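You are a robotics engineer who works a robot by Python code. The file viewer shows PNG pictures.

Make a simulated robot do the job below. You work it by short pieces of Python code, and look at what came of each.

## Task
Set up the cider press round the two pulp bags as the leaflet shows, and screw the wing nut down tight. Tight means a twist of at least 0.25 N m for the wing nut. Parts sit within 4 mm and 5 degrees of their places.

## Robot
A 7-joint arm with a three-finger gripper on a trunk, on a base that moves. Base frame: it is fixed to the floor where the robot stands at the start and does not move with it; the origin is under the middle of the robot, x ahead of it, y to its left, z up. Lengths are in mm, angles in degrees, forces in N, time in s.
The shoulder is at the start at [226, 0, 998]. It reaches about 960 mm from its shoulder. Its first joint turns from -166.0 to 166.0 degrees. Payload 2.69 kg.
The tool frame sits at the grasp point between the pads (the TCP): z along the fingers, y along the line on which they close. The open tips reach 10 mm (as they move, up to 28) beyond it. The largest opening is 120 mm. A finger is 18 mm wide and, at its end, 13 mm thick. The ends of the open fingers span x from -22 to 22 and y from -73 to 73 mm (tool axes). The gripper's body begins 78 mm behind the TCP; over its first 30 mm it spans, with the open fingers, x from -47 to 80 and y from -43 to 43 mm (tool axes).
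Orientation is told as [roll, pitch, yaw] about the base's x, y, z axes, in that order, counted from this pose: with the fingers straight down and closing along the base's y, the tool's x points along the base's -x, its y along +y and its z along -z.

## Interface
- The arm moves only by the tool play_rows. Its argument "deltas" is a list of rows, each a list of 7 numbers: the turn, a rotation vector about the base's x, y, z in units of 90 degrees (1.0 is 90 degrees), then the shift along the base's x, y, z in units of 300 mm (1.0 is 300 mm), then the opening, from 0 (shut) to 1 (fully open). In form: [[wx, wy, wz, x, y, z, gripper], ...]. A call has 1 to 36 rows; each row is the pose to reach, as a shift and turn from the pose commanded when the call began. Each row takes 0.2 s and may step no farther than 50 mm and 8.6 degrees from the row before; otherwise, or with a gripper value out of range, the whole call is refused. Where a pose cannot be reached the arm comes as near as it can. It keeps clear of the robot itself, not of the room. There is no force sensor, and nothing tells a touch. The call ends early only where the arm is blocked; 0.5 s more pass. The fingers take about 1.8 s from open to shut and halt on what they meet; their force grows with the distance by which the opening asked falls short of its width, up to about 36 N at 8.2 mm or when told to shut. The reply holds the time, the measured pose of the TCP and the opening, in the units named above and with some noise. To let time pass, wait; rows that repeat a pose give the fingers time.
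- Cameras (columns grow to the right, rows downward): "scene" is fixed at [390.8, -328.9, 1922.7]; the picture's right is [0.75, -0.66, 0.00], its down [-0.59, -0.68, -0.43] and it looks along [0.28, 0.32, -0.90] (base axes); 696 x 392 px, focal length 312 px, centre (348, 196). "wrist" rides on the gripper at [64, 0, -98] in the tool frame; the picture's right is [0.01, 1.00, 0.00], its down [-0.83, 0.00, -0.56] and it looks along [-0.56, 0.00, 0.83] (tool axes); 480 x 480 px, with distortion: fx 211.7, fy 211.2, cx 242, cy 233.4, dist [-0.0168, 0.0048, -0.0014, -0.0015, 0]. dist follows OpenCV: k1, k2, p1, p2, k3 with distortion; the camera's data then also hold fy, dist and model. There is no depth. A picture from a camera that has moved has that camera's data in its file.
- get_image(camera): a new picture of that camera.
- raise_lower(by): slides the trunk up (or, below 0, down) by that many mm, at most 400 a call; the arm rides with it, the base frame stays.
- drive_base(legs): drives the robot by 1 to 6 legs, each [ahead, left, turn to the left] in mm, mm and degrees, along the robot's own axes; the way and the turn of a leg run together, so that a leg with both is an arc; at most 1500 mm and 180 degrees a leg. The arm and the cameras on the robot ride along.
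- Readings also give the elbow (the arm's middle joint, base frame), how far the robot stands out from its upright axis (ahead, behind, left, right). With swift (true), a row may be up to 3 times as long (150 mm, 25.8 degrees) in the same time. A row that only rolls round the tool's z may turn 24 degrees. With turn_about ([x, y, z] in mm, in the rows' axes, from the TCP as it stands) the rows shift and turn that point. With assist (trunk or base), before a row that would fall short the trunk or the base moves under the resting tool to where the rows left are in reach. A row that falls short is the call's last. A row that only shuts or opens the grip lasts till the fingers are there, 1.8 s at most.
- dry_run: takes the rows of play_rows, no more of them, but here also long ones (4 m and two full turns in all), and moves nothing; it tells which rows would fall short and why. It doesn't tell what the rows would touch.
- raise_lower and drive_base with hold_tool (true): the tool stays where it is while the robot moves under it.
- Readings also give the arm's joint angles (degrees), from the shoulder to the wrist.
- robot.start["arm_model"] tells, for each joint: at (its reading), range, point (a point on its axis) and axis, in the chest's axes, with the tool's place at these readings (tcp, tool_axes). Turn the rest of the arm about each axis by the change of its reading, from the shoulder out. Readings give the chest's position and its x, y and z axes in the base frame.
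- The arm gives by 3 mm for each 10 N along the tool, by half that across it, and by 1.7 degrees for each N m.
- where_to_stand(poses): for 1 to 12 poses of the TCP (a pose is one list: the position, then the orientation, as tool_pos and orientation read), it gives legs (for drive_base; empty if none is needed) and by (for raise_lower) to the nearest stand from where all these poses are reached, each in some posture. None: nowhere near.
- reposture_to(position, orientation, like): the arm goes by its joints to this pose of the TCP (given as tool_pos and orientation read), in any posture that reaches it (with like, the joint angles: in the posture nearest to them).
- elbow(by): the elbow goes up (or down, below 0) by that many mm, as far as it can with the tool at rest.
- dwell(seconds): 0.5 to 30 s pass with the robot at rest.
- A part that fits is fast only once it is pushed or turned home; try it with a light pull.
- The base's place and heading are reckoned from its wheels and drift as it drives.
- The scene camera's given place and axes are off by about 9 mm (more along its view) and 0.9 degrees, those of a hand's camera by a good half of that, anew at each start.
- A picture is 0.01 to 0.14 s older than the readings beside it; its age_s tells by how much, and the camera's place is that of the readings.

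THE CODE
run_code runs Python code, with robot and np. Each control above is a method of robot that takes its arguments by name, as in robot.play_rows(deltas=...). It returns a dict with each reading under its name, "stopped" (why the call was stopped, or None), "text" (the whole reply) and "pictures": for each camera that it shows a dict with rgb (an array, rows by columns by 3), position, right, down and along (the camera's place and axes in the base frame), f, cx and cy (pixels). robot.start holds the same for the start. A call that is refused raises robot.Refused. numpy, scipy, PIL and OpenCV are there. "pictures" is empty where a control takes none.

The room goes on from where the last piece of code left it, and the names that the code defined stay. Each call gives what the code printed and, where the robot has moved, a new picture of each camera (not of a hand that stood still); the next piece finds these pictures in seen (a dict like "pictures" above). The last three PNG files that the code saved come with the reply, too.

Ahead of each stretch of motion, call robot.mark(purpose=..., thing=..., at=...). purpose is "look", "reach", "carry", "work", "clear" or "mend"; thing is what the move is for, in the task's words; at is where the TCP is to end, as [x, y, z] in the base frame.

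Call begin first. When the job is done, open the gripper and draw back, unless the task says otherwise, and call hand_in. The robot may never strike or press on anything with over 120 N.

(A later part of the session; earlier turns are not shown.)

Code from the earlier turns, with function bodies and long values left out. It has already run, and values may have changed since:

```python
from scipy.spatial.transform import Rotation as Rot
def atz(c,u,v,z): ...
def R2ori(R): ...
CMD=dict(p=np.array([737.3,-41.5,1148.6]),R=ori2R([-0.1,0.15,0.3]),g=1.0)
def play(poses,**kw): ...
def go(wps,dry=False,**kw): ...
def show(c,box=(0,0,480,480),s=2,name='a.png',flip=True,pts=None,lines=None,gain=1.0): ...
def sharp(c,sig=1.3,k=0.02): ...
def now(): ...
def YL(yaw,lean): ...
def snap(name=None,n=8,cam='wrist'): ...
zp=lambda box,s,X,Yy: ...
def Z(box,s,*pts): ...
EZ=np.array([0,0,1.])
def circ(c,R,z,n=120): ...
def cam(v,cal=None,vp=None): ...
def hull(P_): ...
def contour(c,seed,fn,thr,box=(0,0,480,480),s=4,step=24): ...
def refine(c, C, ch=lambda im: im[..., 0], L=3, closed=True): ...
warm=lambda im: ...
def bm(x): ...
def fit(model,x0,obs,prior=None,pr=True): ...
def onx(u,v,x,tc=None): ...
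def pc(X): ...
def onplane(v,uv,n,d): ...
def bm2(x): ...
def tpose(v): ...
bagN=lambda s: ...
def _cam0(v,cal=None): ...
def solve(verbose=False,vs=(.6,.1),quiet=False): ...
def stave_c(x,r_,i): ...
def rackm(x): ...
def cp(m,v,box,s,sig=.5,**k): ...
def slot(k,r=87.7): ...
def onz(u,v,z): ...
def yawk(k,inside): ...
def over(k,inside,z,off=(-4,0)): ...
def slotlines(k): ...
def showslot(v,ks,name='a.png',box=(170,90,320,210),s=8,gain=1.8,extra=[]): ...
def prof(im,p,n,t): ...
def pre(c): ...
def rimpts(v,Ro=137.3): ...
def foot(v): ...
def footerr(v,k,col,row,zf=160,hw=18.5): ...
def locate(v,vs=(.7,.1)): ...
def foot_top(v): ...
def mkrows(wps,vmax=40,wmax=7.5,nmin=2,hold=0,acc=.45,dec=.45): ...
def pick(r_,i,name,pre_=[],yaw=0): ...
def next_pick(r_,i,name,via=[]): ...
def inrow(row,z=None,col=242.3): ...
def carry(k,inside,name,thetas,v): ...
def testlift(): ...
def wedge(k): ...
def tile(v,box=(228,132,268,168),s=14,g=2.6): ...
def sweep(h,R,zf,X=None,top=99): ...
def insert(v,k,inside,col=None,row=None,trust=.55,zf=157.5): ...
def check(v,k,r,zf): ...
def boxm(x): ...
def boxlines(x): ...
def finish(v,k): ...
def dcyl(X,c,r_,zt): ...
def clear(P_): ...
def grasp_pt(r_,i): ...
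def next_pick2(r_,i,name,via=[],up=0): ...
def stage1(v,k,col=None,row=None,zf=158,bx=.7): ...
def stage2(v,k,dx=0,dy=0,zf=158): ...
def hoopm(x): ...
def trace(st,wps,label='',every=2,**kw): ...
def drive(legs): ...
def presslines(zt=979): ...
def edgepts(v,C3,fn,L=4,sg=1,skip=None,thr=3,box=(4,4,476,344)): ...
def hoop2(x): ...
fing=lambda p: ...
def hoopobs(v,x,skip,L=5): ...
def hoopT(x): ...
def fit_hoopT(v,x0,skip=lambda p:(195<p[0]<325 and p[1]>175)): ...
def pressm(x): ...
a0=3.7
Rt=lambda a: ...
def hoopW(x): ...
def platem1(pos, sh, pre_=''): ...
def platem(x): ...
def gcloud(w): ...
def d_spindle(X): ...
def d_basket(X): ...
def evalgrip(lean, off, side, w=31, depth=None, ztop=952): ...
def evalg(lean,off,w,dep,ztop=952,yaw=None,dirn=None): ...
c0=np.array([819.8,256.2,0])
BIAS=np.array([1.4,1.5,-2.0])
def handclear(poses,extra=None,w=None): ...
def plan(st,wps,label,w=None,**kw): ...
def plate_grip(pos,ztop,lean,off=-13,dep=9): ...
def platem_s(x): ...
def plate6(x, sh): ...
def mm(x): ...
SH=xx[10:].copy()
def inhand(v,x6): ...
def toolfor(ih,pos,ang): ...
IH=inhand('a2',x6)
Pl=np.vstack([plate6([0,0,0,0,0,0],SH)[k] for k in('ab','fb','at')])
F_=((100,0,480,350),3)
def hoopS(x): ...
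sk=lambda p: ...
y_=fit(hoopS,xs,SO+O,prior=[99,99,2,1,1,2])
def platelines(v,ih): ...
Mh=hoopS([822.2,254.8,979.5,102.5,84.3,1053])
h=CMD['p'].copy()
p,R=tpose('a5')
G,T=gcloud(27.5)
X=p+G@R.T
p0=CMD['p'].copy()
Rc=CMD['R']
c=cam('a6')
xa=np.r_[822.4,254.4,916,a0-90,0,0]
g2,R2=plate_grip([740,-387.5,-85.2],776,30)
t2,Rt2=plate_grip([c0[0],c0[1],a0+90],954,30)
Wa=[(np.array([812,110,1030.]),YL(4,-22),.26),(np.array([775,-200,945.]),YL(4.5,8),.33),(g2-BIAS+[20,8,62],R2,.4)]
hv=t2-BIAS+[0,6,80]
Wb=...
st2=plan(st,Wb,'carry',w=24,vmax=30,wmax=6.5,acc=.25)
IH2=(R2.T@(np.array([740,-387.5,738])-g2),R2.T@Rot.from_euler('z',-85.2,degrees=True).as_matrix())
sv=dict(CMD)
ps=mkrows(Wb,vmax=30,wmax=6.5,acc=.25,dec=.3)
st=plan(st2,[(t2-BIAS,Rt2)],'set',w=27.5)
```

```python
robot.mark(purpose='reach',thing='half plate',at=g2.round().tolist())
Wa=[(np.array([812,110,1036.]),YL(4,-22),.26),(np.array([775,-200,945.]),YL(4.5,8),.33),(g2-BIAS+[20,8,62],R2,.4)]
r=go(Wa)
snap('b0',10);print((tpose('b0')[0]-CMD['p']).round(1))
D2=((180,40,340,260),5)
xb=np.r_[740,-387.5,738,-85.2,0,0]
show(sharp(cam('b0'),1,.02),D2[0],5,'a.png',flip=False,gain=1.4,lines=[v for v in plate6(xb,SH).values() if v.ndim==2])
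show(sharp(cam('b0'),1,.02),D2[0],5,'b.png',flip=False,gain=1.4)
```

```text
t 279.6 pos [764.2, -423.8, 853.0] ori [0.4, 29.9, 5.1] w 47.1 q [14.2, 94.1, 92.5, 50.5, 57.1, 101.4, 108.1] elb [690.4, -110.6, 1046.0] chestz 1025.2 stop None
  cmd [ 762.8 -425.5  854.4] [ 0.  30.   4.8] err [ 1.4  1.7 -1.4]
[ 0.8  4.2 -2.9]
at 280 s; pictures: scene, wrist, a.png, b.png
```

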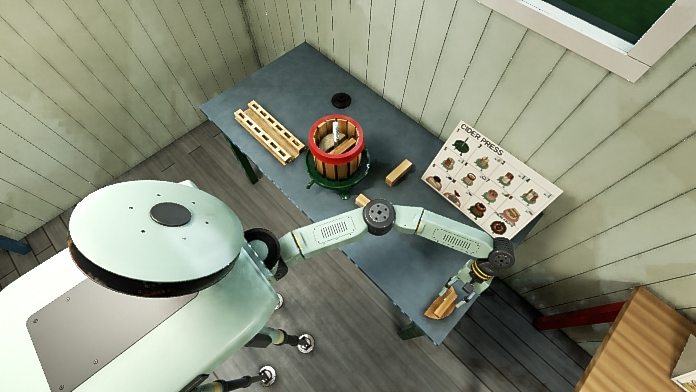

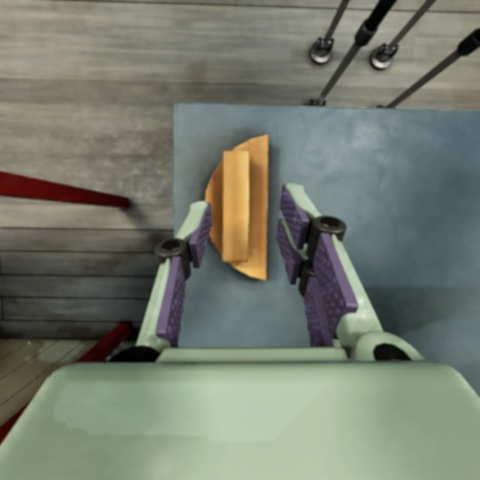

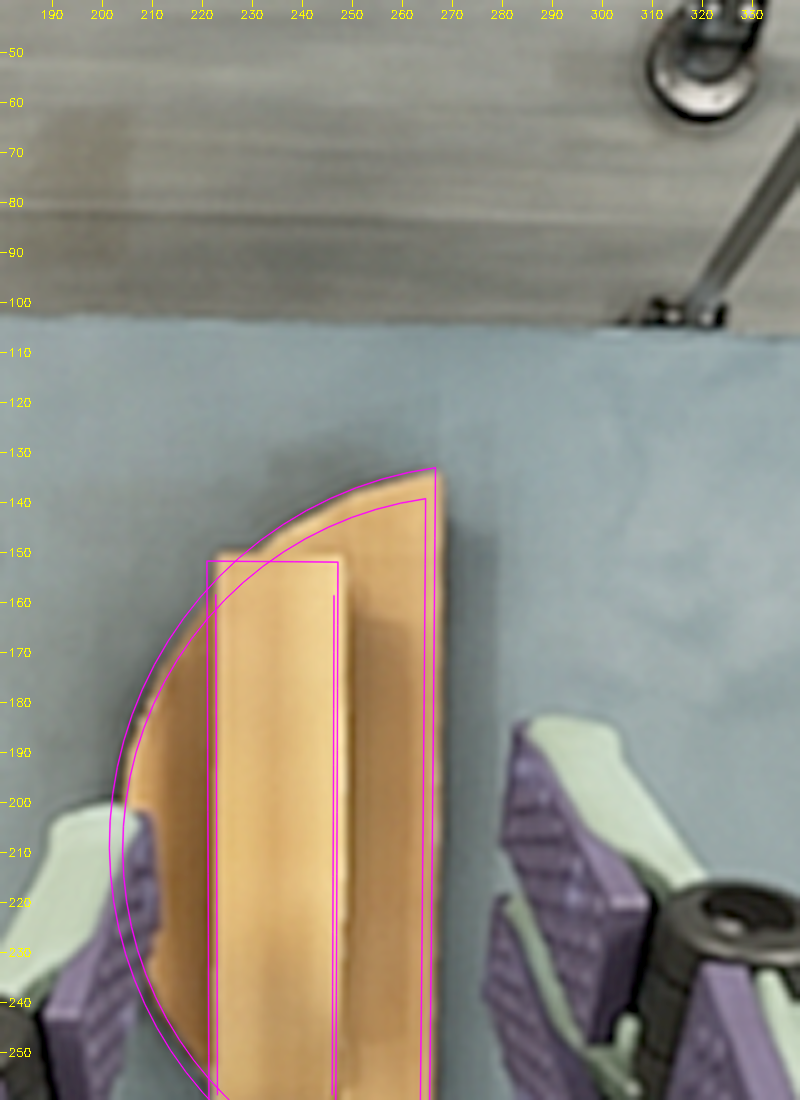

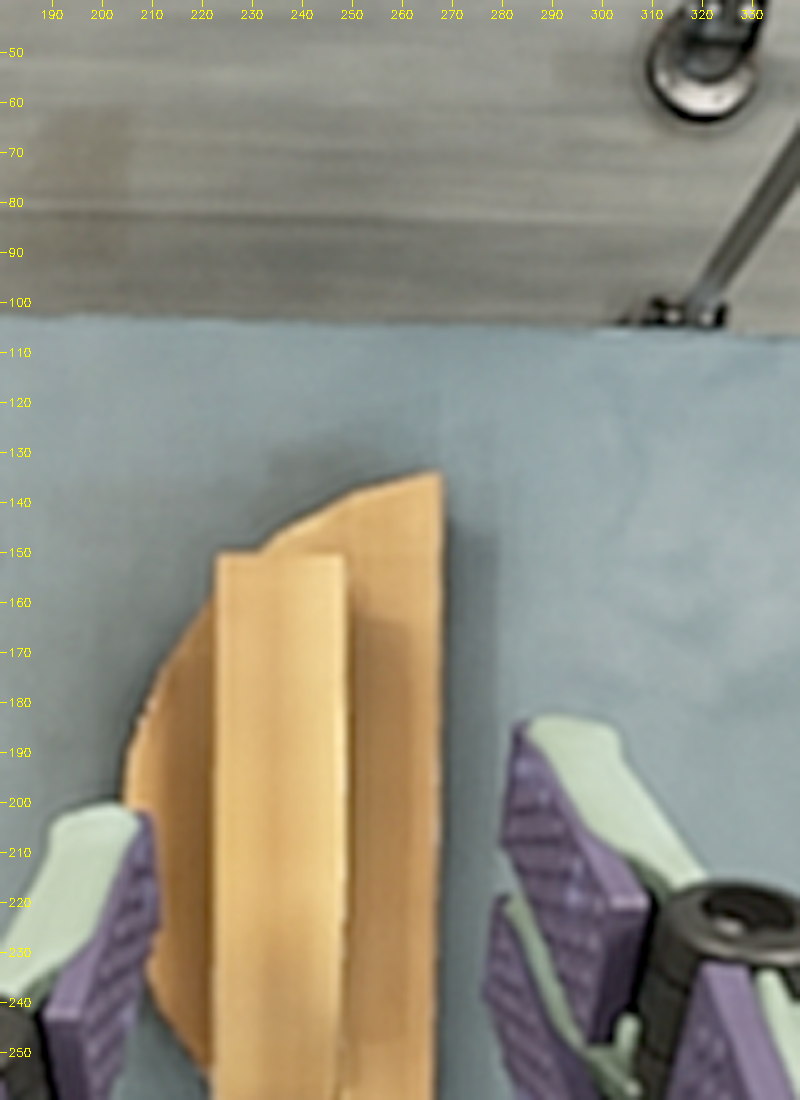

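```python
D2=((195,125,285,290),7)
show(sharp(cam('b0'),1,.02),D2[0],7,'a.png',flip=False,gain=1.2)
```

```text
at 280 s; pictures: a.png
```

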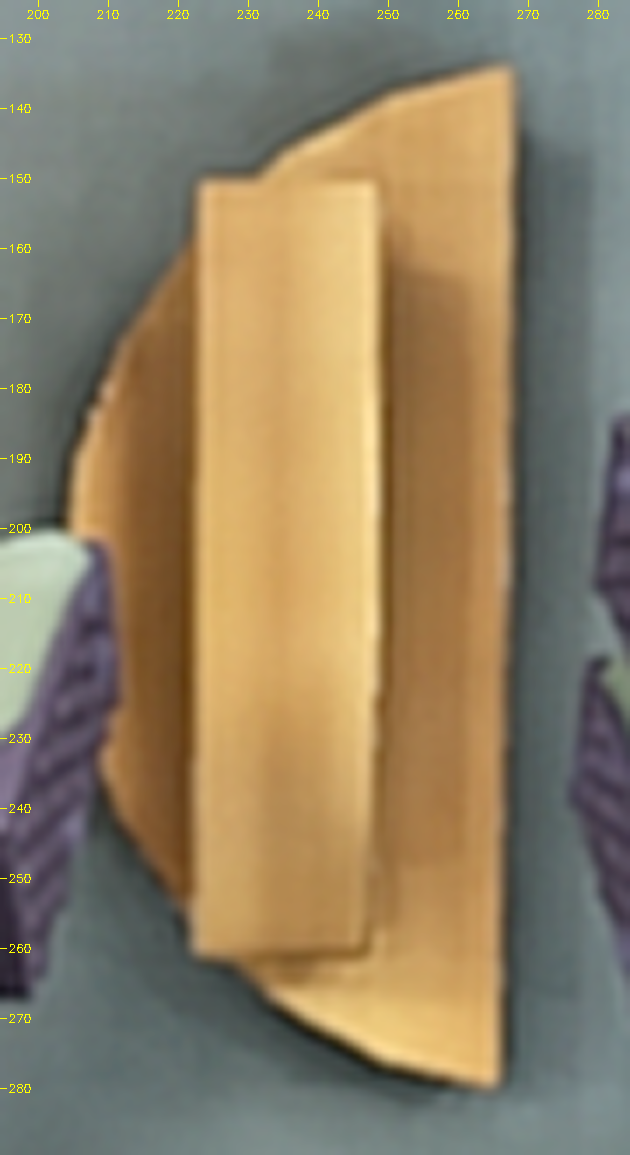

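```python
PC=[('b0','Pt-',zp(*D2,515,65)),('b0','Pt+',zp(*D2,501,1089)),('b0','ft',Z(*D2,(514,300),(510,600),(504,900))),('b0','rti-',zp(*D2,379,180)),('b0','rto-',zp(*D2,197,180)),('b0','rti+',zp(*D2,369,955)),('b0','rto+',zp(*D2,192,956)),('b0','at',Z(*D2,(392,92),(285,154),(122,340),(72,470),(100,770),(270,1000),(385,1064)))]
xs_=fit(lambda x:plate6(np.r_[x[:4],0,0],x[4:]),np.r_[xb[:4],SH],PC,prior=[99,99,.5,99,3,3,3,3,3,.3,.3])
xb=np.r_[fit(lambda x:plate6(np.r_[x,0,0],SH),xb[:4],PC,prior=[99,99,1,99]),0,0]
g2,R2=plate_grip([xs_[0],xs_[1]+(44.7-xs_[6]),xs_[3]],776,30,dep=9)
bb=np.array([1.1,3.0,-2.2]);gc=g2-bb;print(g2)
r=play(mkrows([(gc+[5,1,20],R2,.35),(gc,R2,.32)],vmax=26)+[(gc,R2,0.0)])
snap('b1',10);print((tpose('b1')[0]-CMD['p']).round(1),r['width']);assert 22<r['width']<26
robot.mark(purpose='carry',thing='half plate',at=t2.round().tolist())
r=go([(gc+[0,0,20],)],vmax=10)
snap('b2',10);print((tpose('b2')[0]-CMD['p']).round(1),r['width'])
D3=((180,110,310,350),5)
show(sharp(cam('b2'),1,.02),D3[0],5,'a.png',flip=False,gain=1.2)
```

```text
fit [ 738.99 -386.92  737.99  -85.64   77.39   10.81   43.94  103.98   24.14   16.74   38.09] sd [0.2 0.6 0.5 0.2 0.5 0.7 0.7 0.6 0.5 0.3 0.3] rms 0.24 max 0.6
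fit [ 738.87 -386.14  736.31  -85.62] sd [0.2 0.2 0.6 0.2] rms 0.5 max 1.1
[ 742.88551733 -430.69174331  790.3826859 ]
t 281.8 pos [741.7, -431.5, 794.0] ori [0.2, 29.6, 4.5] w 24.1 q [13.4, 89.5, 94.2, 55.7, 59.7, 95.3, 106.8] elb [697.0, -104.3, 1018.5] chestz 1025.2 stop None
  cmd [ 741.8 -433.7  792.6] [-0.  30.   4.4] err [-0.1  2.2  1.4]
[1.  3.  0.2] 24.1
t 283.0 pos [744.2, -431.3, 809.6] ori [-0.1, 29.7, 4.2] w 24.1 q [13.3, 89.8, 93.4, 55.8, 59.8, 95.9, 106.6] elb [695.6, -101.9, 1031.5] chestz 1034.5 stop None
  cmd [ 741.8 -433.7  812.6] [-0.  30.   4.4] err [ 2.4  2.4 -3. ]
[ 0.9  2.1 -2.3] 24.1
at 283 s; pictures: scene, wrist, a.png
```

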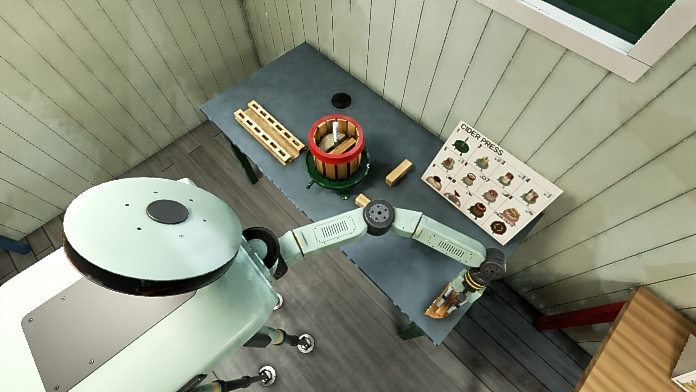

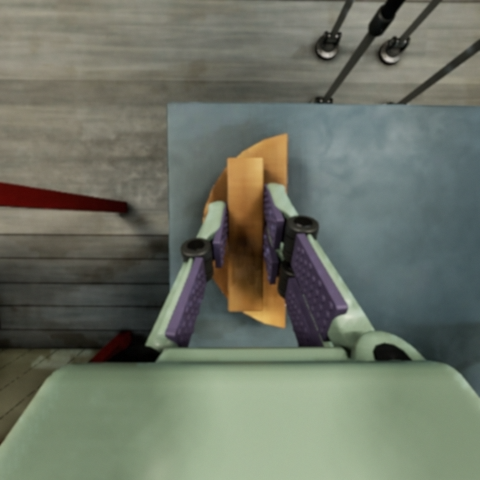

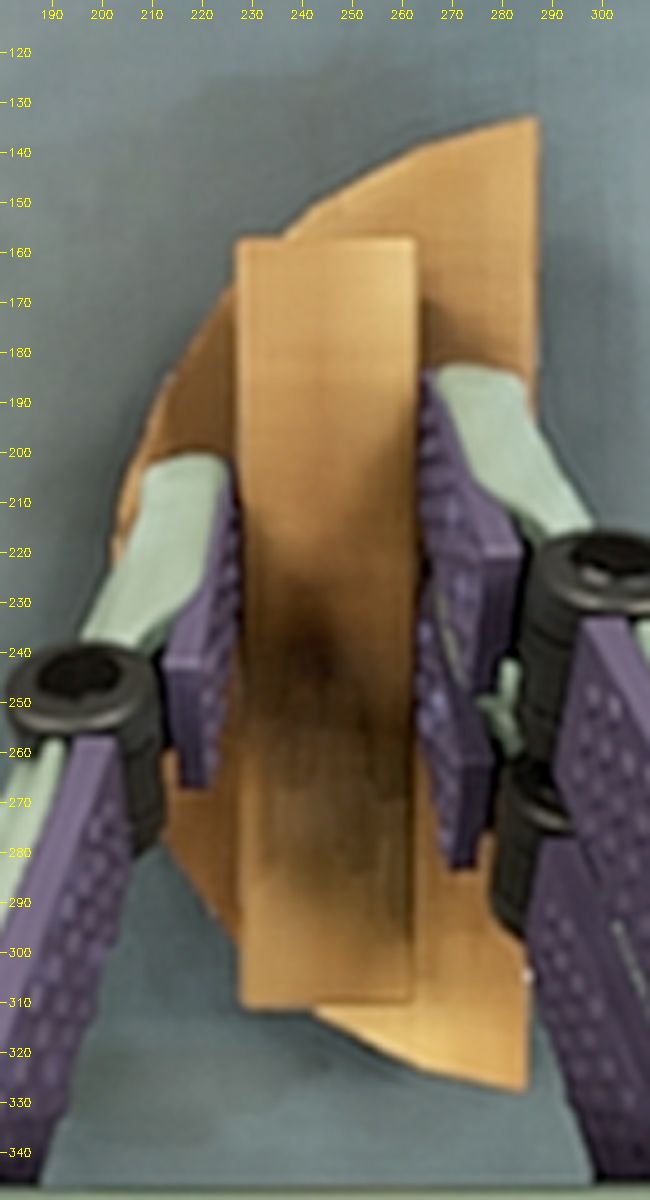

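```python
PD=[('b2','Pt-',zp(*D3,539,116)),('b2','Pt+',zp(*D3,527,1093)),('b2','ft',Z(*D3,(539,250),(537,380),(531,1000))),('b2','rti-',zp(*D3,417,238)),('b2','rto-',zp(*D3,236,238)),('b2','rti+',zp(*D3,413,1005)),('b2','rto+',zp(*D3,240,1009)),('b2','at',Z(*D3,(415,147),(312,208),(165,380),(120,490),(165,850),(318,1014),(420,1070)))]
SH1=SH.copy();SH=np.array([77.6,11.0,44.2,104,24.1,16.7,38.1])
x6=fit(lambda x:plate6(x,SH),np.r_[739,-386,755,-85.6,0,0],PD,prior=[99,99,99,99,1.5,1.5])
IH=inhand('b2',x6)
t2,Rt2=toolfor(IH,c0+916*EZ,a0+90);print(t2.round(1),R2ori(Rt2).round(2))
hv=t2-BIAS+[0,6,77]
Wb=[(gc+[3,10,78],),(np.array([720,-200,965.]),YL(62,24)),(np.array([685,60,1048.]),YL(125,22)),(np.array([682,265,1058.]),YL(172,26)),(hv+[-50,38,7],Rt2),(hv,Rt2)]
kw=dict(vmax=32,wmax=7,acc=.25,dec=.3)
plan(now(),Wb,'carry',w=24,**kw);ps=mkrows(Wb,**kw)
cl=np.array([(round(d_basket(X).min()),round(d_spindle(X).min())) for X in [p_+BIAS+(IH[0]+Pl@IH[1].T)@R_.T for p_,R_,_ in ps]]);print(len(ps),cl[-14:].tolist())
assert len(ps)<=36 and cl[:,0].min()>8 and cl[:-2,1].min()>12
r=play(ps);print(r['width'])
snap('b3',10);c=cam('b3');Mh=hoopS([c0[0],c0[1],980,102,84.5,1054])
F2=((120,40,440,350),3.5)
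show(sharp(c,1,.02),F2[0],F2[1],'a.png',flip=False,gain=1.3,lines=platelines('b3',IH)+[Mh['s+'](c),Mh['s-'](c),Mh['i'],Mh['o'],circ(c0,7.5,1054)])
```

```text
fit [ 740.36 -388.17  754.5   -85.51   -1.07   -0.02] sd [0.1 0.2 0.4 0.1 0.4 0.4] rms 0.22 max 0.4
[818.1 300.7 971. ] [   1.23   29.74 -175.92]
carry 36 rows q [-97. 115.  76. 103.  69.  68. -15.] elb [ 345.  336. 1194.] minclear 102 minelbz 1035 short 0.0 margin [45.  9. 54. 20. 95. 16. 66.]
    hand: spindle, basket, lowest z [ 15.1  38.3 782.4]
36 [[63, 158], [43, 138], [25, 117], [14, 98], [13, 82], [13, 68], [16, 55], [17, 36], [18, 31], [18, 45], [17, 44], [14, 28], [12, 14], [12, 9]]
t 290.4 pos [819.3, 307.5, 1046.9] ori [1.3, 29.6, -175.7] w 24.1 q [-94.3, 108.9, 72.3, 102.5, 74.7, 73.5, -17.1] elb [354.7, 351.9, 1163.3] chestz 1034.6 stop None
  cmd [ 816.7  305.2 1050. ] [   1.2   29.7 -175.9] err [ 2.6  2.3 -3.1]
24.1
at 290 s; pictures: scene, wrist, a.png
```

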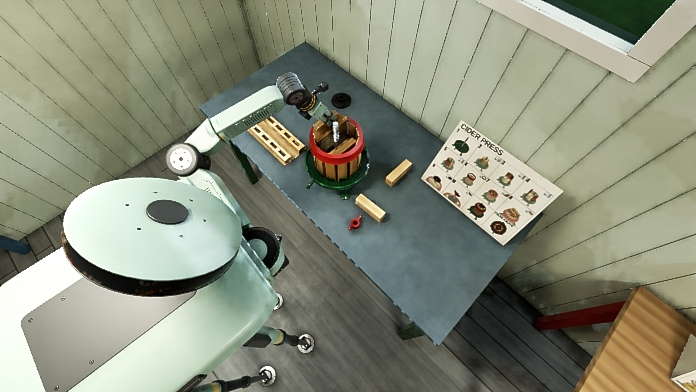

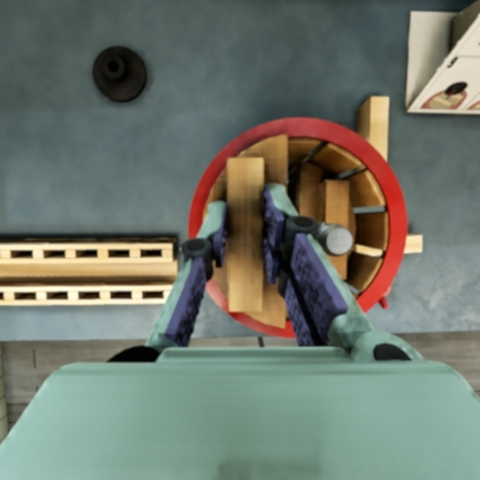

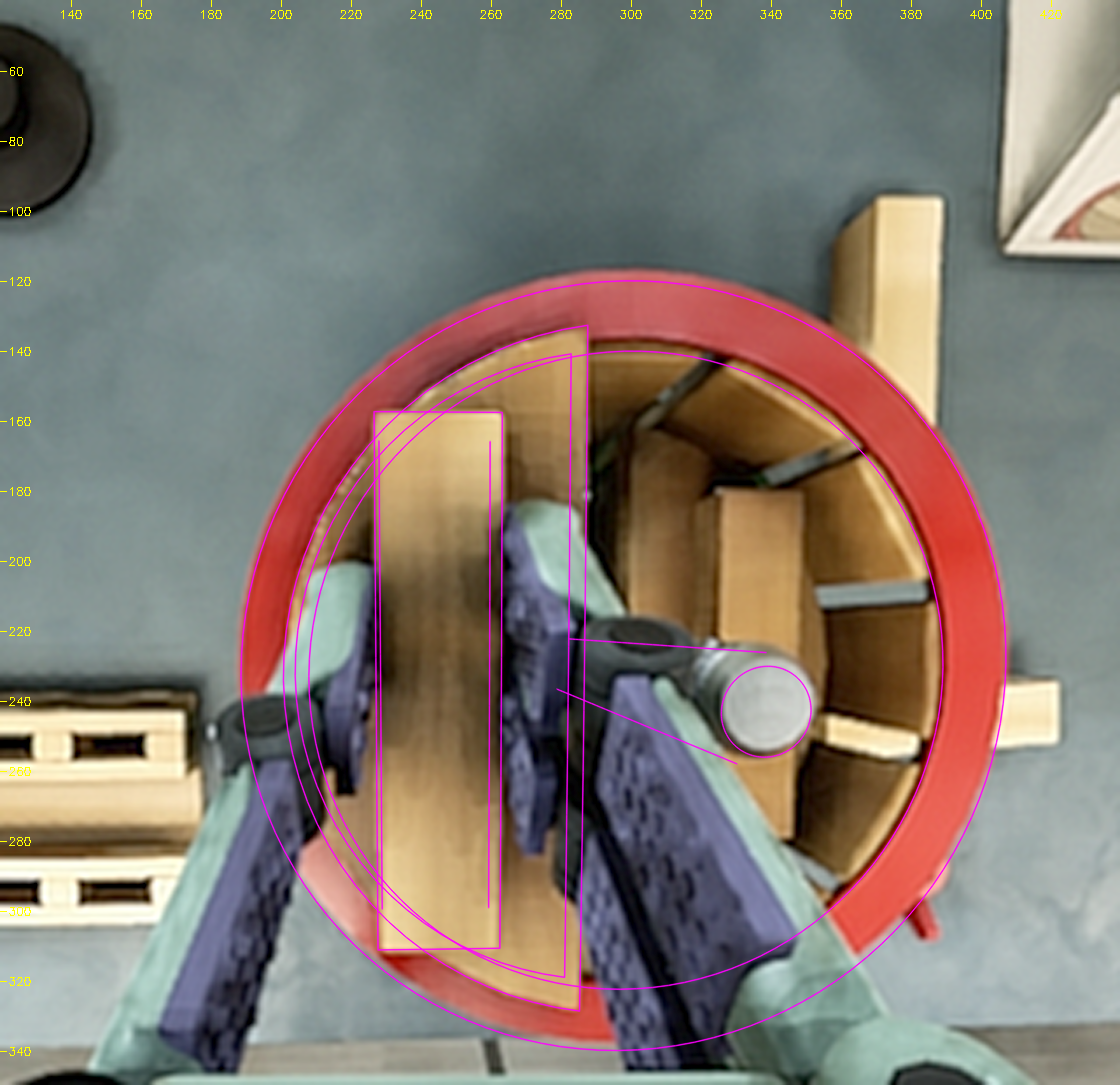

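```python
def fit_press(v,sk,x0,top=None,prior=[99,99,2,.7,.7,1.5]):
    xs=np.array(x0,float)
    for L in(6,4,2.5):
        Mh=hoopS(xs);fn=lambda V:(V[:,0]-1.5*V[:,1])
        O=[(v,n,edgepts(v,Mh[n],fn,L,0,(lambda p:sk(p,n)),6)) for n in 'oi']
        xs=fit(hoopS,xs,O,prior=prior,pr=L<3)
    print([len(o[2]) for o in O]);return xs
sk=lambda p,n:(p[0]<292 and (n=='i' or p[1]>232)) or (p[1]>270 and 285<p[0]<375 and not(n=='o' and p[0]<293))
xs=fit_press('b3',sk,[c0[0]+2,c0[1],980,102,84.5,1054])
def discm(x): return dict(d=circ(x[:2],x[3],x[2],60))
def fit_top(v,x0,skip=None):
    x=np.array(x0,float)
    for L in(3,2):
        E=edgepts(v,discm(x)['d'],lambda V:V[:,2],L,0,skip,3);x=fit(discm,x,[(v,'d',E)],prior=[99,99,1,.3],pr=L<3)
    return x
xt=fit_top('b3',[c0[0]+.6,c0[1]-.3,1053.5,7.5])
p,R=tpose('b3');print('plate centre',(p+R@IH[0]).round(1),'dir',Rot.from_matrix(R@IH[1]).as_euler('xyz',degrees=True).round(2))
Mh=hoopS(xs);show(sharp(c,1,.02),(280,110,420,345),4.5,'a.png',flip=False,gain=1.3,lines=[Mh['i'],Mh['o'],discm(xt)['d']]+[v for v in plate6(np.r_[xs[0],254.4,916,a0-90,0,0],SH).values() if v.ndim==2])
```

```text
fit [ 822.26  256.57  979.75  102.09   84.34 1054.  ] sd [0.1 0.3 0.9 0.5 0.4 1.5] rms 0.36 max 2.1
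[76, 43]
fit [ 821.04  255.78 1053.62    7.66] sd [0.1 0.5 1.  0.1] rms 0.18 max 0.6
plate centre [821.5 264.8 992.6] dir [ 0.15  0.1  93.94]
at 290 s; pictures: a.png
```

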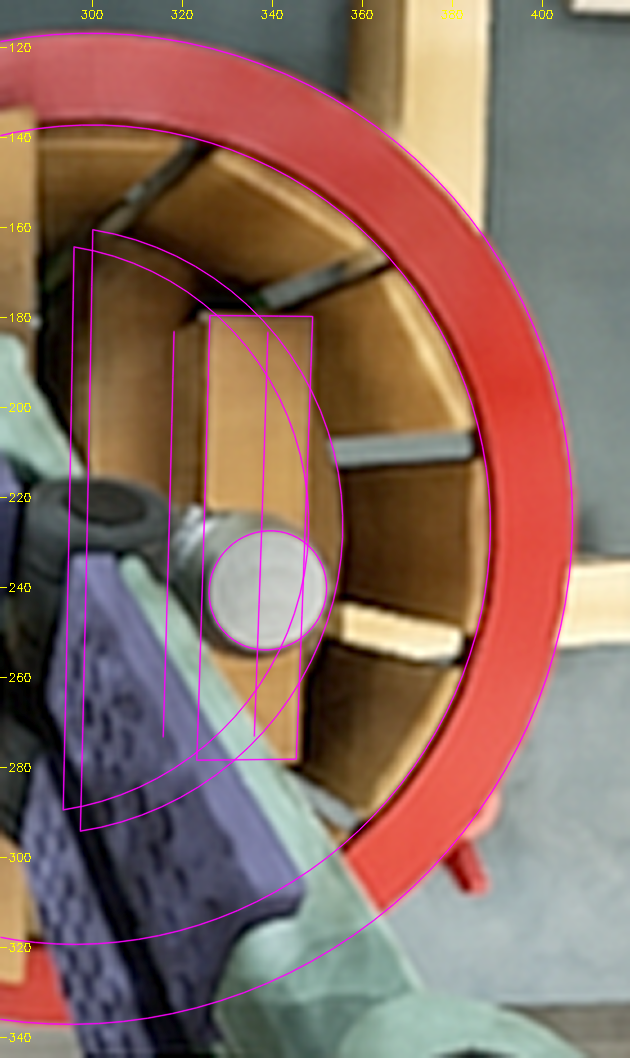

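```python
h=CMD['p']+[0.3,-7.8,0]
r=go([(h+[0,0,-3],),(h+[0,0,-12],),(h+[0,0,-24],)],vmax=8)
snap('b4',10);c=cam('b4')
p,R=tpose('b4');print('plate centre',(p+R@IH[0]).round(1),'dir',Rot.from_matrix(R@IH[1]).as_euler('xyz',degrees=True).round(2))
show(sharp(c,1,.02),F2[0],F2[1],'a.png',flip=False,gain=1.3,lines=platelines('b4',IH)+[Mh['i'],Mh['o'],discm(xt)['d']])
G,T=gcloud(27.5);X=p+G@R.T-[0,0,52];print(dcyl(X,np.r_[xt[:2],0],9.8,1054).min(),d_basket(X-[2.3,0.4,-1]).min())
```

```text
t 292.0 pos [818.7, 298.5, 1022.8] ori [1.2, 29.6, -175.7] w 24.1 q [-94.8, 107.7, 74.0, 105.8, 76.7, 71.3, -19.3] elb [356.0, 352.1, 1154.3] chestz 1034.6 stop None
  cmd [ 817.   297.4 1026. ] [   1.2   29.7 -175.9] err [ 1.7  1.1 -3.2]
plate centre [819.2 255.8 967.5] dir [ 0.19  0.18 93.68]
3.423851457203087 4.748295890056703
at 292 s; pictures: scene, wrist, a.png
```

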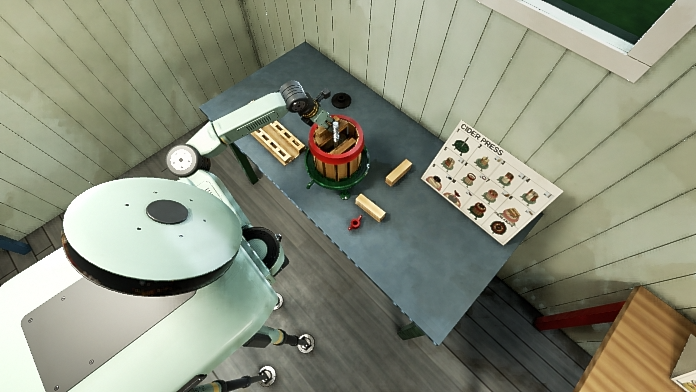

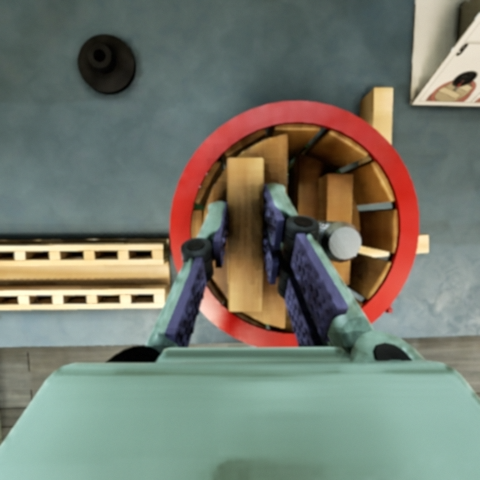

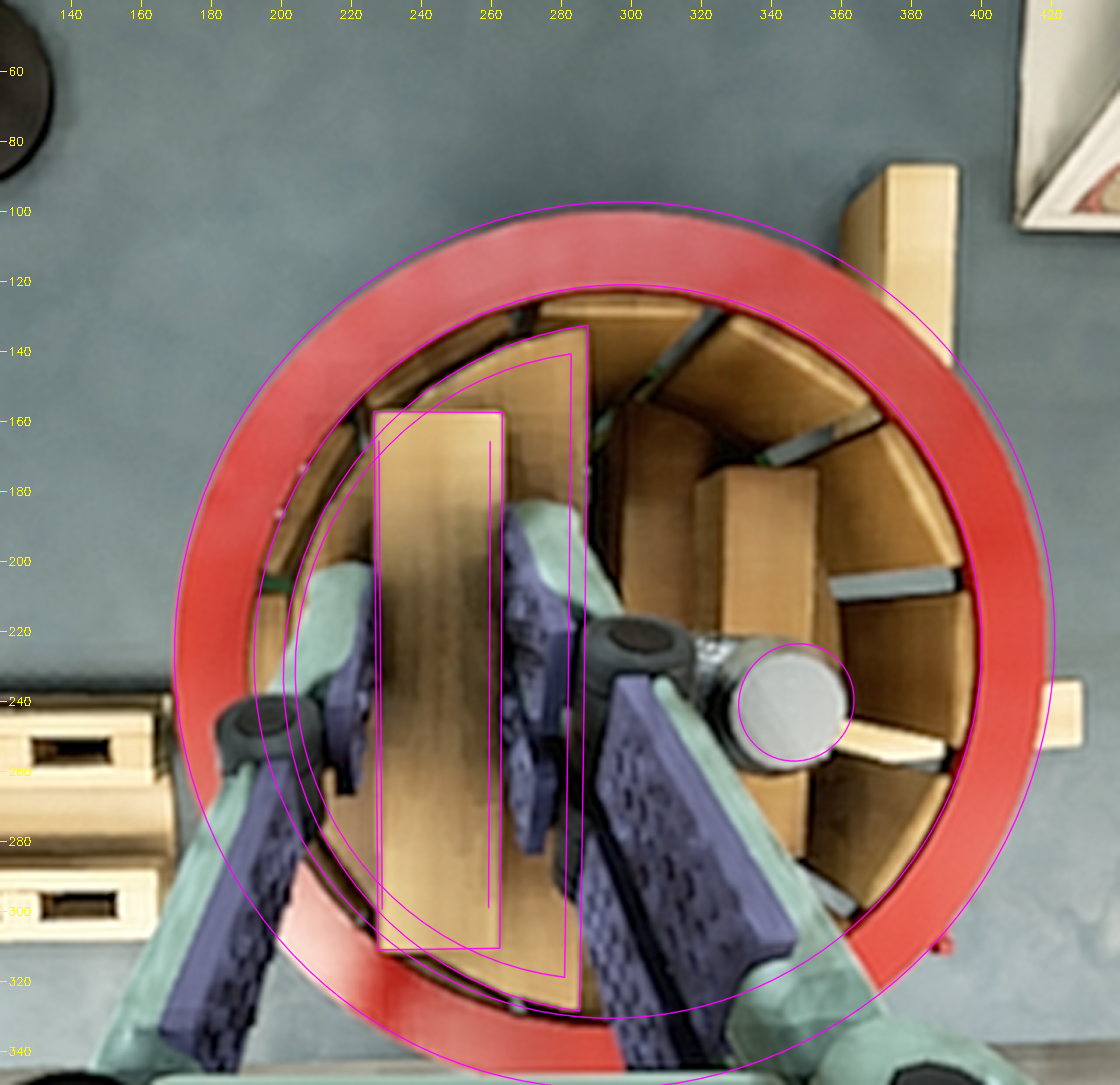

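```python
h=CMD['p']+[0.9,1.8,0]
r=go([(h+[0,0,-8],),(h+[0,0,-42],),(h+[0,0,-52.5],)],vmax=14,dec=.3)
snap('b5',10);c=cam('b5')
p,R=tpose('b5');print('plate centre',(p+R@IH[0]).round(1),'dir',Rot.from_matrix(R@IH[1]).as_euler('xyz',degrees=True).round(2))
show(sharp(c,1,.02),(100,0,480,350),3,'a.png',flip=False,gain=1.4,lines=platelines('b5',IH)+[Mh['i'],Mh['o'],discm(xt)['d']]+[v for v in plate6(np.r_[821.5,255,916,a0-90.5,0,0],SH).values() if v.ndim==2])
```

```text
t 293.5 pos [819.7, 301.8, 971.4] ori [1.2, 29.7, -175.8] w 24.1 q [-95.3, 104.5, 79.0, 109.2, 81.9, 67.0, -20.7] elb [349.2, 360.8, 1131.4] chestz 1034.8 stop None
  cmd [817.9 299.2 973.5] [   1.2   29.7 -175.9] err [ 1.8  2.6 -2.1]
plate centre [821.8 258.7 916.5] dir [ 0.   -0.14 93.75]
at 294 s; pictures: scene, wrist, a.png
```

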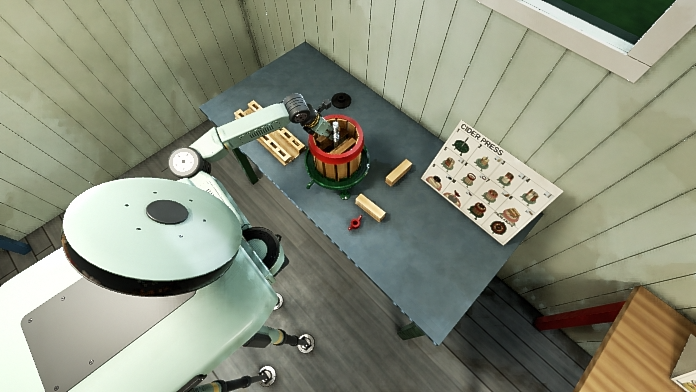

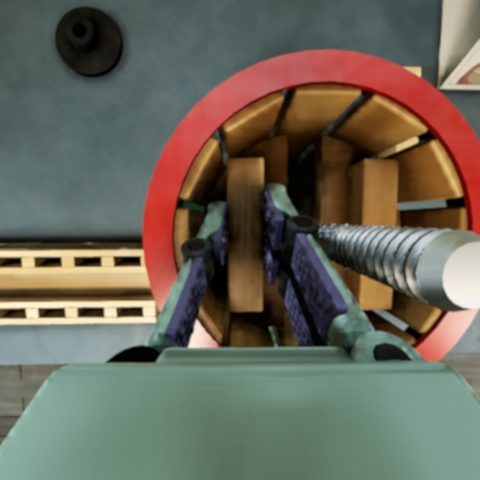

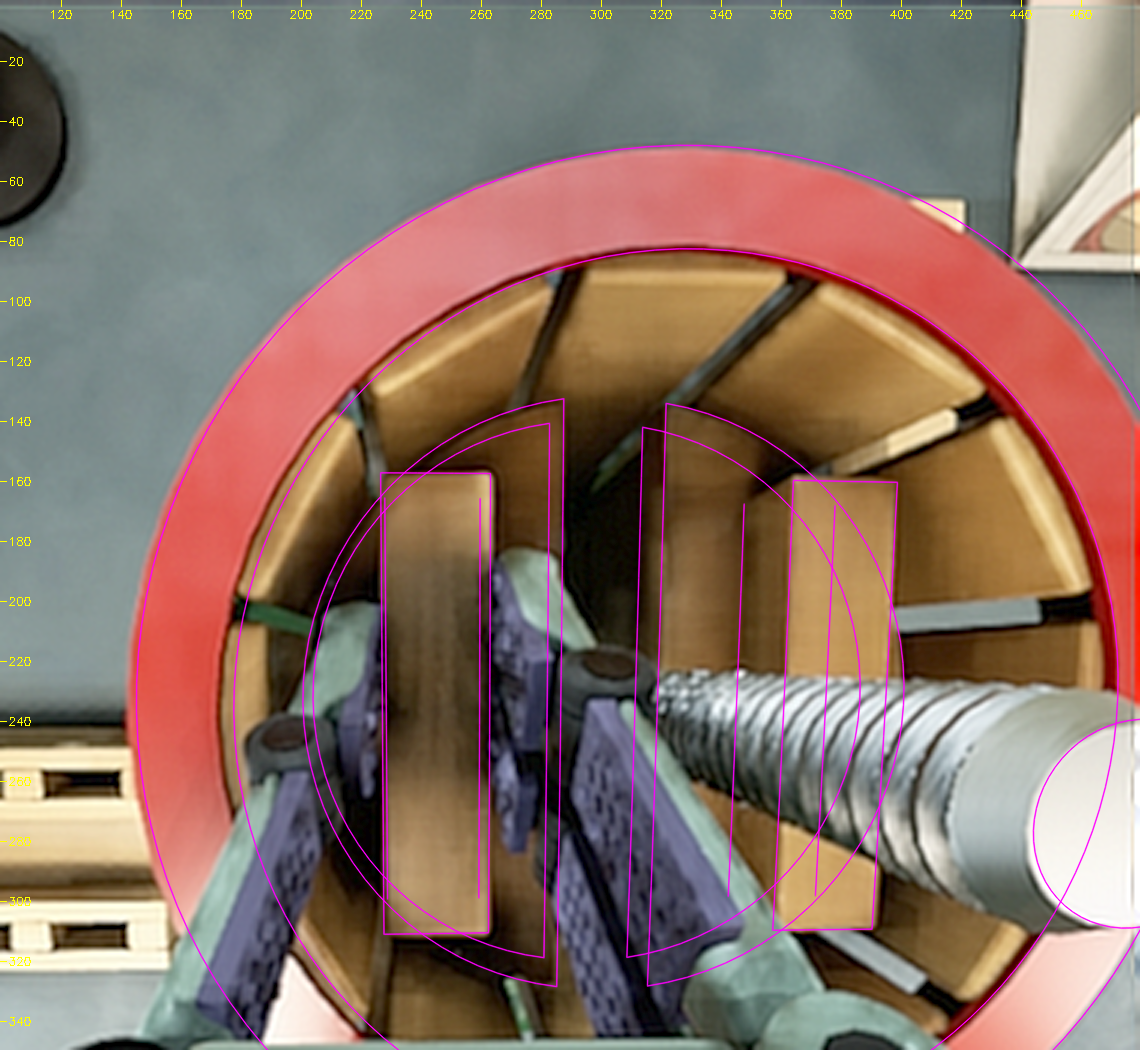

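```python
p0=CMD['p'].copy();Rc=CMD['R']
robot.mark(purpose='clear',thing='half plate',at=(p0+[0,0,75]).round().tolist())
play([(p0+[0,-.5,0],Rc,.235)])
r=go([(p0+[0,-.5,35],Rc,.235),(p0+[-8,8,75],Rc,.25)],vmax=24,acc=.35)
snap('b6',10);c=cam('b6')
xs=fit_press('b6',lambda p,n:(p[1]>200 and p[0]<375 and not(n=='o' and 228<p[0]<275)),[c0[0]+2,c0[1],980,102,84.5,1054])
xt=fit_top('b6',[xs[0]-1,xs[1]-.7,1053.5,7.6])
Mh=hoopS(xs)
show(sharp(c,1,.02),(170,100,420,345),4.5,'a.png',flip=False,gain=1.4,lines=[Mh['i'],discm(xt)['d']]+[v for a_,dy in((-90,-1),(90,1)) for k,v in plate6(np.r_[xt[0],xt[1]+dy,916,a0+a_,0,0],SH).items() if v.ndim==2 and k[:2] in('rt','ft')])
```

```text
t 294.5 pos [819.9, 301.5, 970.9] ori [1.3, 29.7, -175.8] w 28.3 q [-95.2, 104.5, 79.0, 109.2, 81.8, 67.0, -20.8] elb [349.2, 360.8, 1131.4] chestz 1034.7 stop None
  cmd [817.9 298.7 973.5] [   1.2   29.7 -175.9] err [ 2.   2.8 -2.6]
t 296.3 pos [812.0, 308.5, 1045.7] ori [1.1, 29.8, -176.0] w 30.1 q [-95.6, 108.7, 71.9, 103.5, 74.6, 73.4, -16.8] elb [346.5, 352.5, 1160.2] chestz 1034.6 stop None
  cmd [ 809.9  307.2 1048.5] [   1.2   29.7 -175.9] err [ 2.1  1.3 -2.8]
fit [ 820.38  257.62  979.61  102.     84.4  1054.  ] sd [0.1 0.3 0.9 0.5 0.4 1.5] rms 0.42 max 2.2
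[81, 67]
fit [ 819.5   256.07 1053.53    7.64] sd [0.1 0.5 1.  0.1] rms 0.23 max 0.6
at 296 s; pictures: scene, wrist, a.png
```

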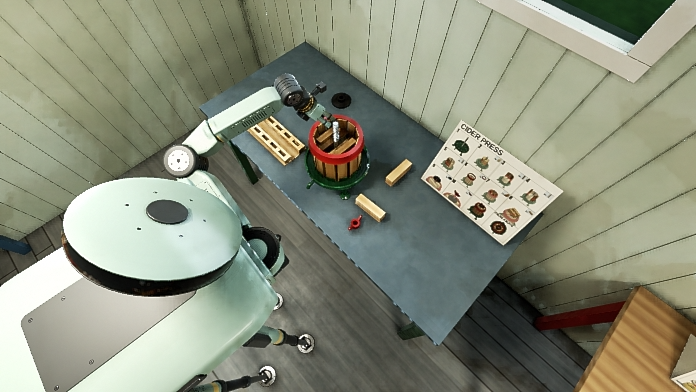

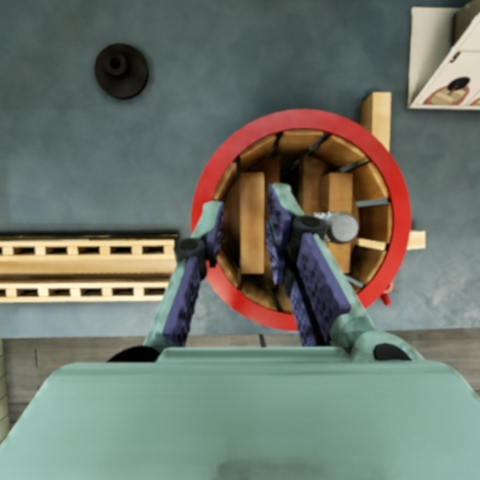

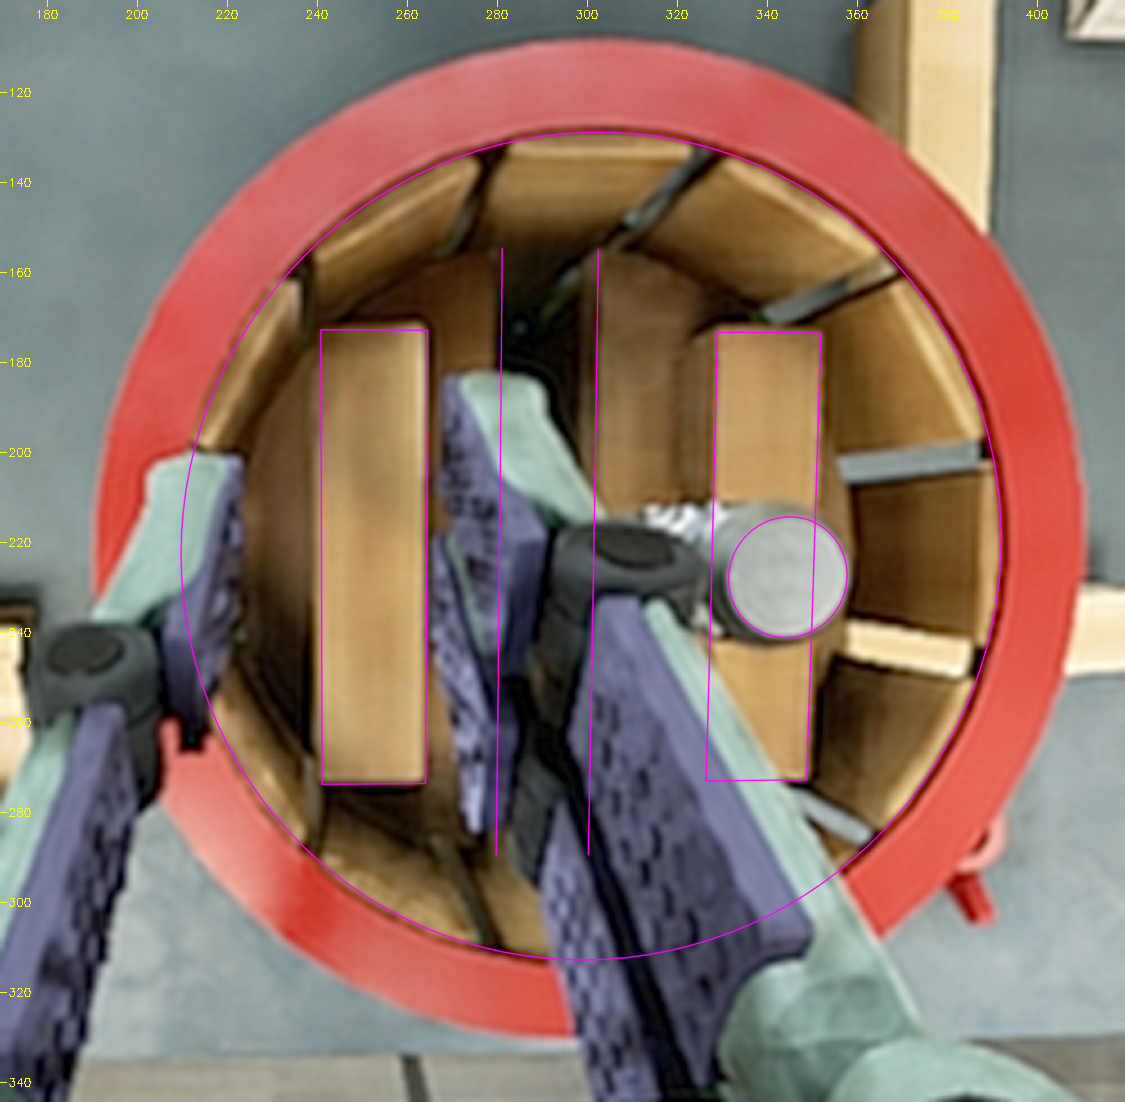

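```python
show(sharp(cam('dv1'),1,.02),(95,5,175,145),7,'a.png',flip=False,gain=1.1)
show(sharp(cam('hp0'),1,.02),(5,220,165,295),7,'b.png',flip=False,gain=1.1)
show(sharp(cam('a2'),1,.02),(315,145,440,275),7,'c.png',flip=False,gain=1.1)
```

```text
at 296 s; pictures: a.png, b.png, c.png
```

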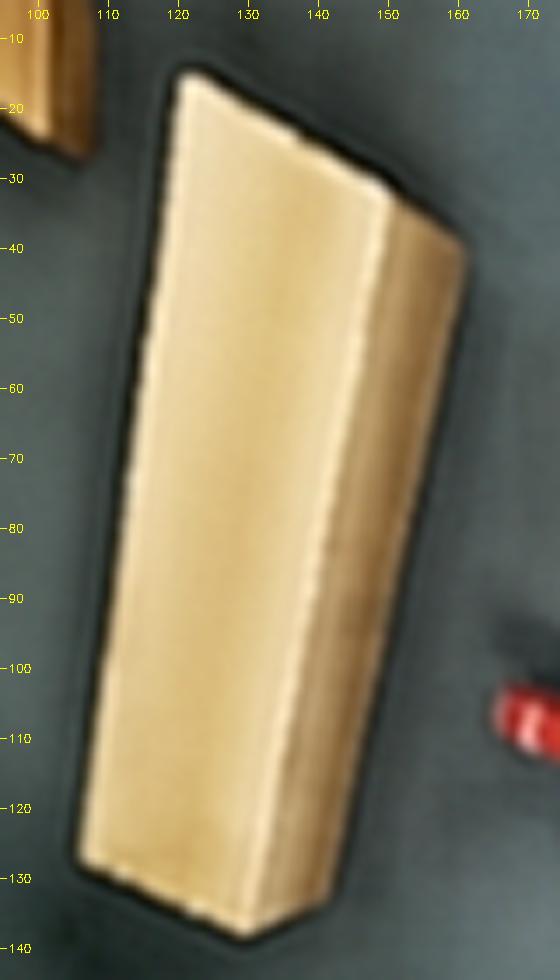

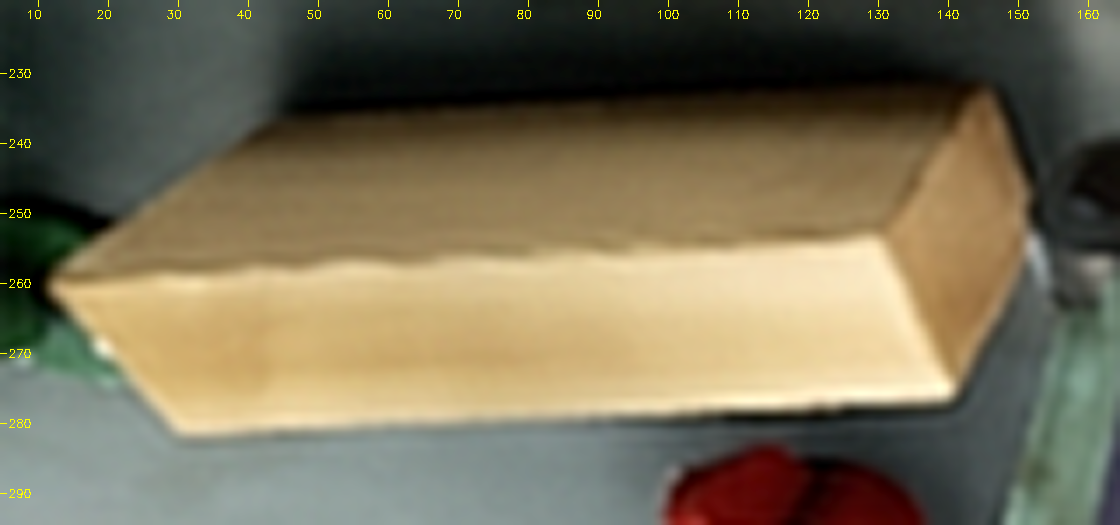

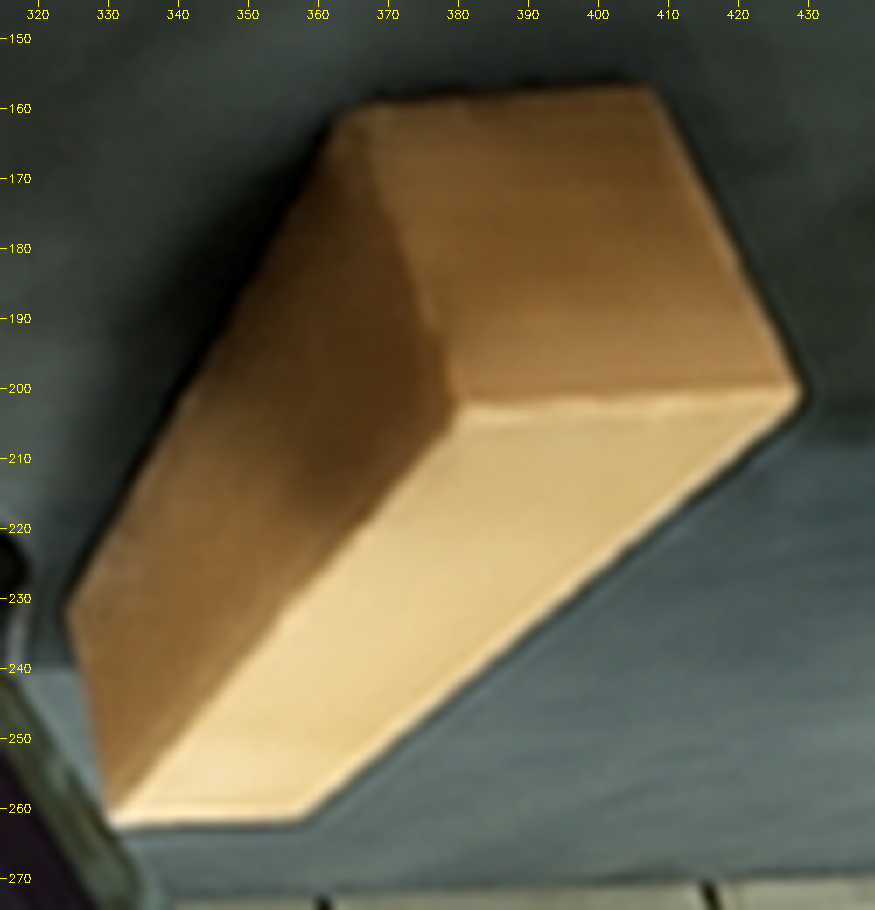

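```python
A_=((95,5,175,145),7);B_=((5,220,165,295),7);C_=((315,145,440,275),7)
# block 2: axis 97 deg: n = -y end, f = +y end, r = +x side, l = -x side
O2=[('dv1','tnr',zp(*A_,180,66)),('dv1','tnl',zp(*A_,395,188)),('dv1','tfr',zp(*A_,76,863)),('dv1','tfl',zp(*A_,248,942)),('dv1','bnl',zp(*A_,470,247)),('dv1','bfl',zp(*A_,332,900)),
('hp0','tfr',zp(*B_,43,280)),('hp0','tfl',zp(*B_,180,437)),('hp0','tnr',zp(*B_,885,233)),('hp0','tnl',zp(*B_,958,401)),('hp0','bnr',zp(*B_,990,85)),('hp0','bfr',zp(*B_,280,117))]
bm=lambda x:boxm(np.r_[x[:5],x[5]+x[6],x[6]])
B2=fit(bm,[795,20,97,131,35,738.5,45],O2,prior=[99,99,99,99,99,1.5,99])
O1=[('a2','tnr',zp(*C_,460,403)),('a2','tnl',zp(*C_,808,388)),('a2','tfr',zp(*C_,108,828)),('a2','tfl',zp(*C_,305,822)),('a2','bnr',zp(*C_,350,102)),('a2','bnl',zp(*C_,655,85)),('a2','bfr',zp(*C_,64,612))]
B1=fit(bm,[1000,60,3,131,35,738,45],O1,prior=[99,99,99,99,99,.5,99])
bb_=((170,100,420,345),4.5)
print(atz(cam('b6'),*zp((120,40,440,350),3.5,0,0),0)[:0])
show(sharp(cam('b6'),1,.02),(350,80,440,260),5,'a.png',flip=False,lines=boxlines(np.r_[B1[:5],B1[5]+B1[6],B1[6]])+boxlines(np.r_[B2[:5],B2[5]+B2[6],B2[6]]))
show(sharp(cam('a1'),1,.02),(0,255,130,355),9,'b.png',flip=True)
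show(sharp(cam('lfC'),1,.02),(0,0,130,180),6,'c.png',flip=True)
```

```text
fit [796.63  20.05  97.94 130.03  33.91 737.68  43.99] sd [0.2 0.3 0.2 0.5 0.4 0.8 0.8] rms 0.56 max 1.9
fit [1006.54   64.72    4.36  132.94   33.95  738.     42.71] sd [1.1 0.6 0.3 1.7 0.4 0.5 0.4] rms 0.4 max 0.9
[]
at 296 s; pictures: a.png, b.png, c.png
```

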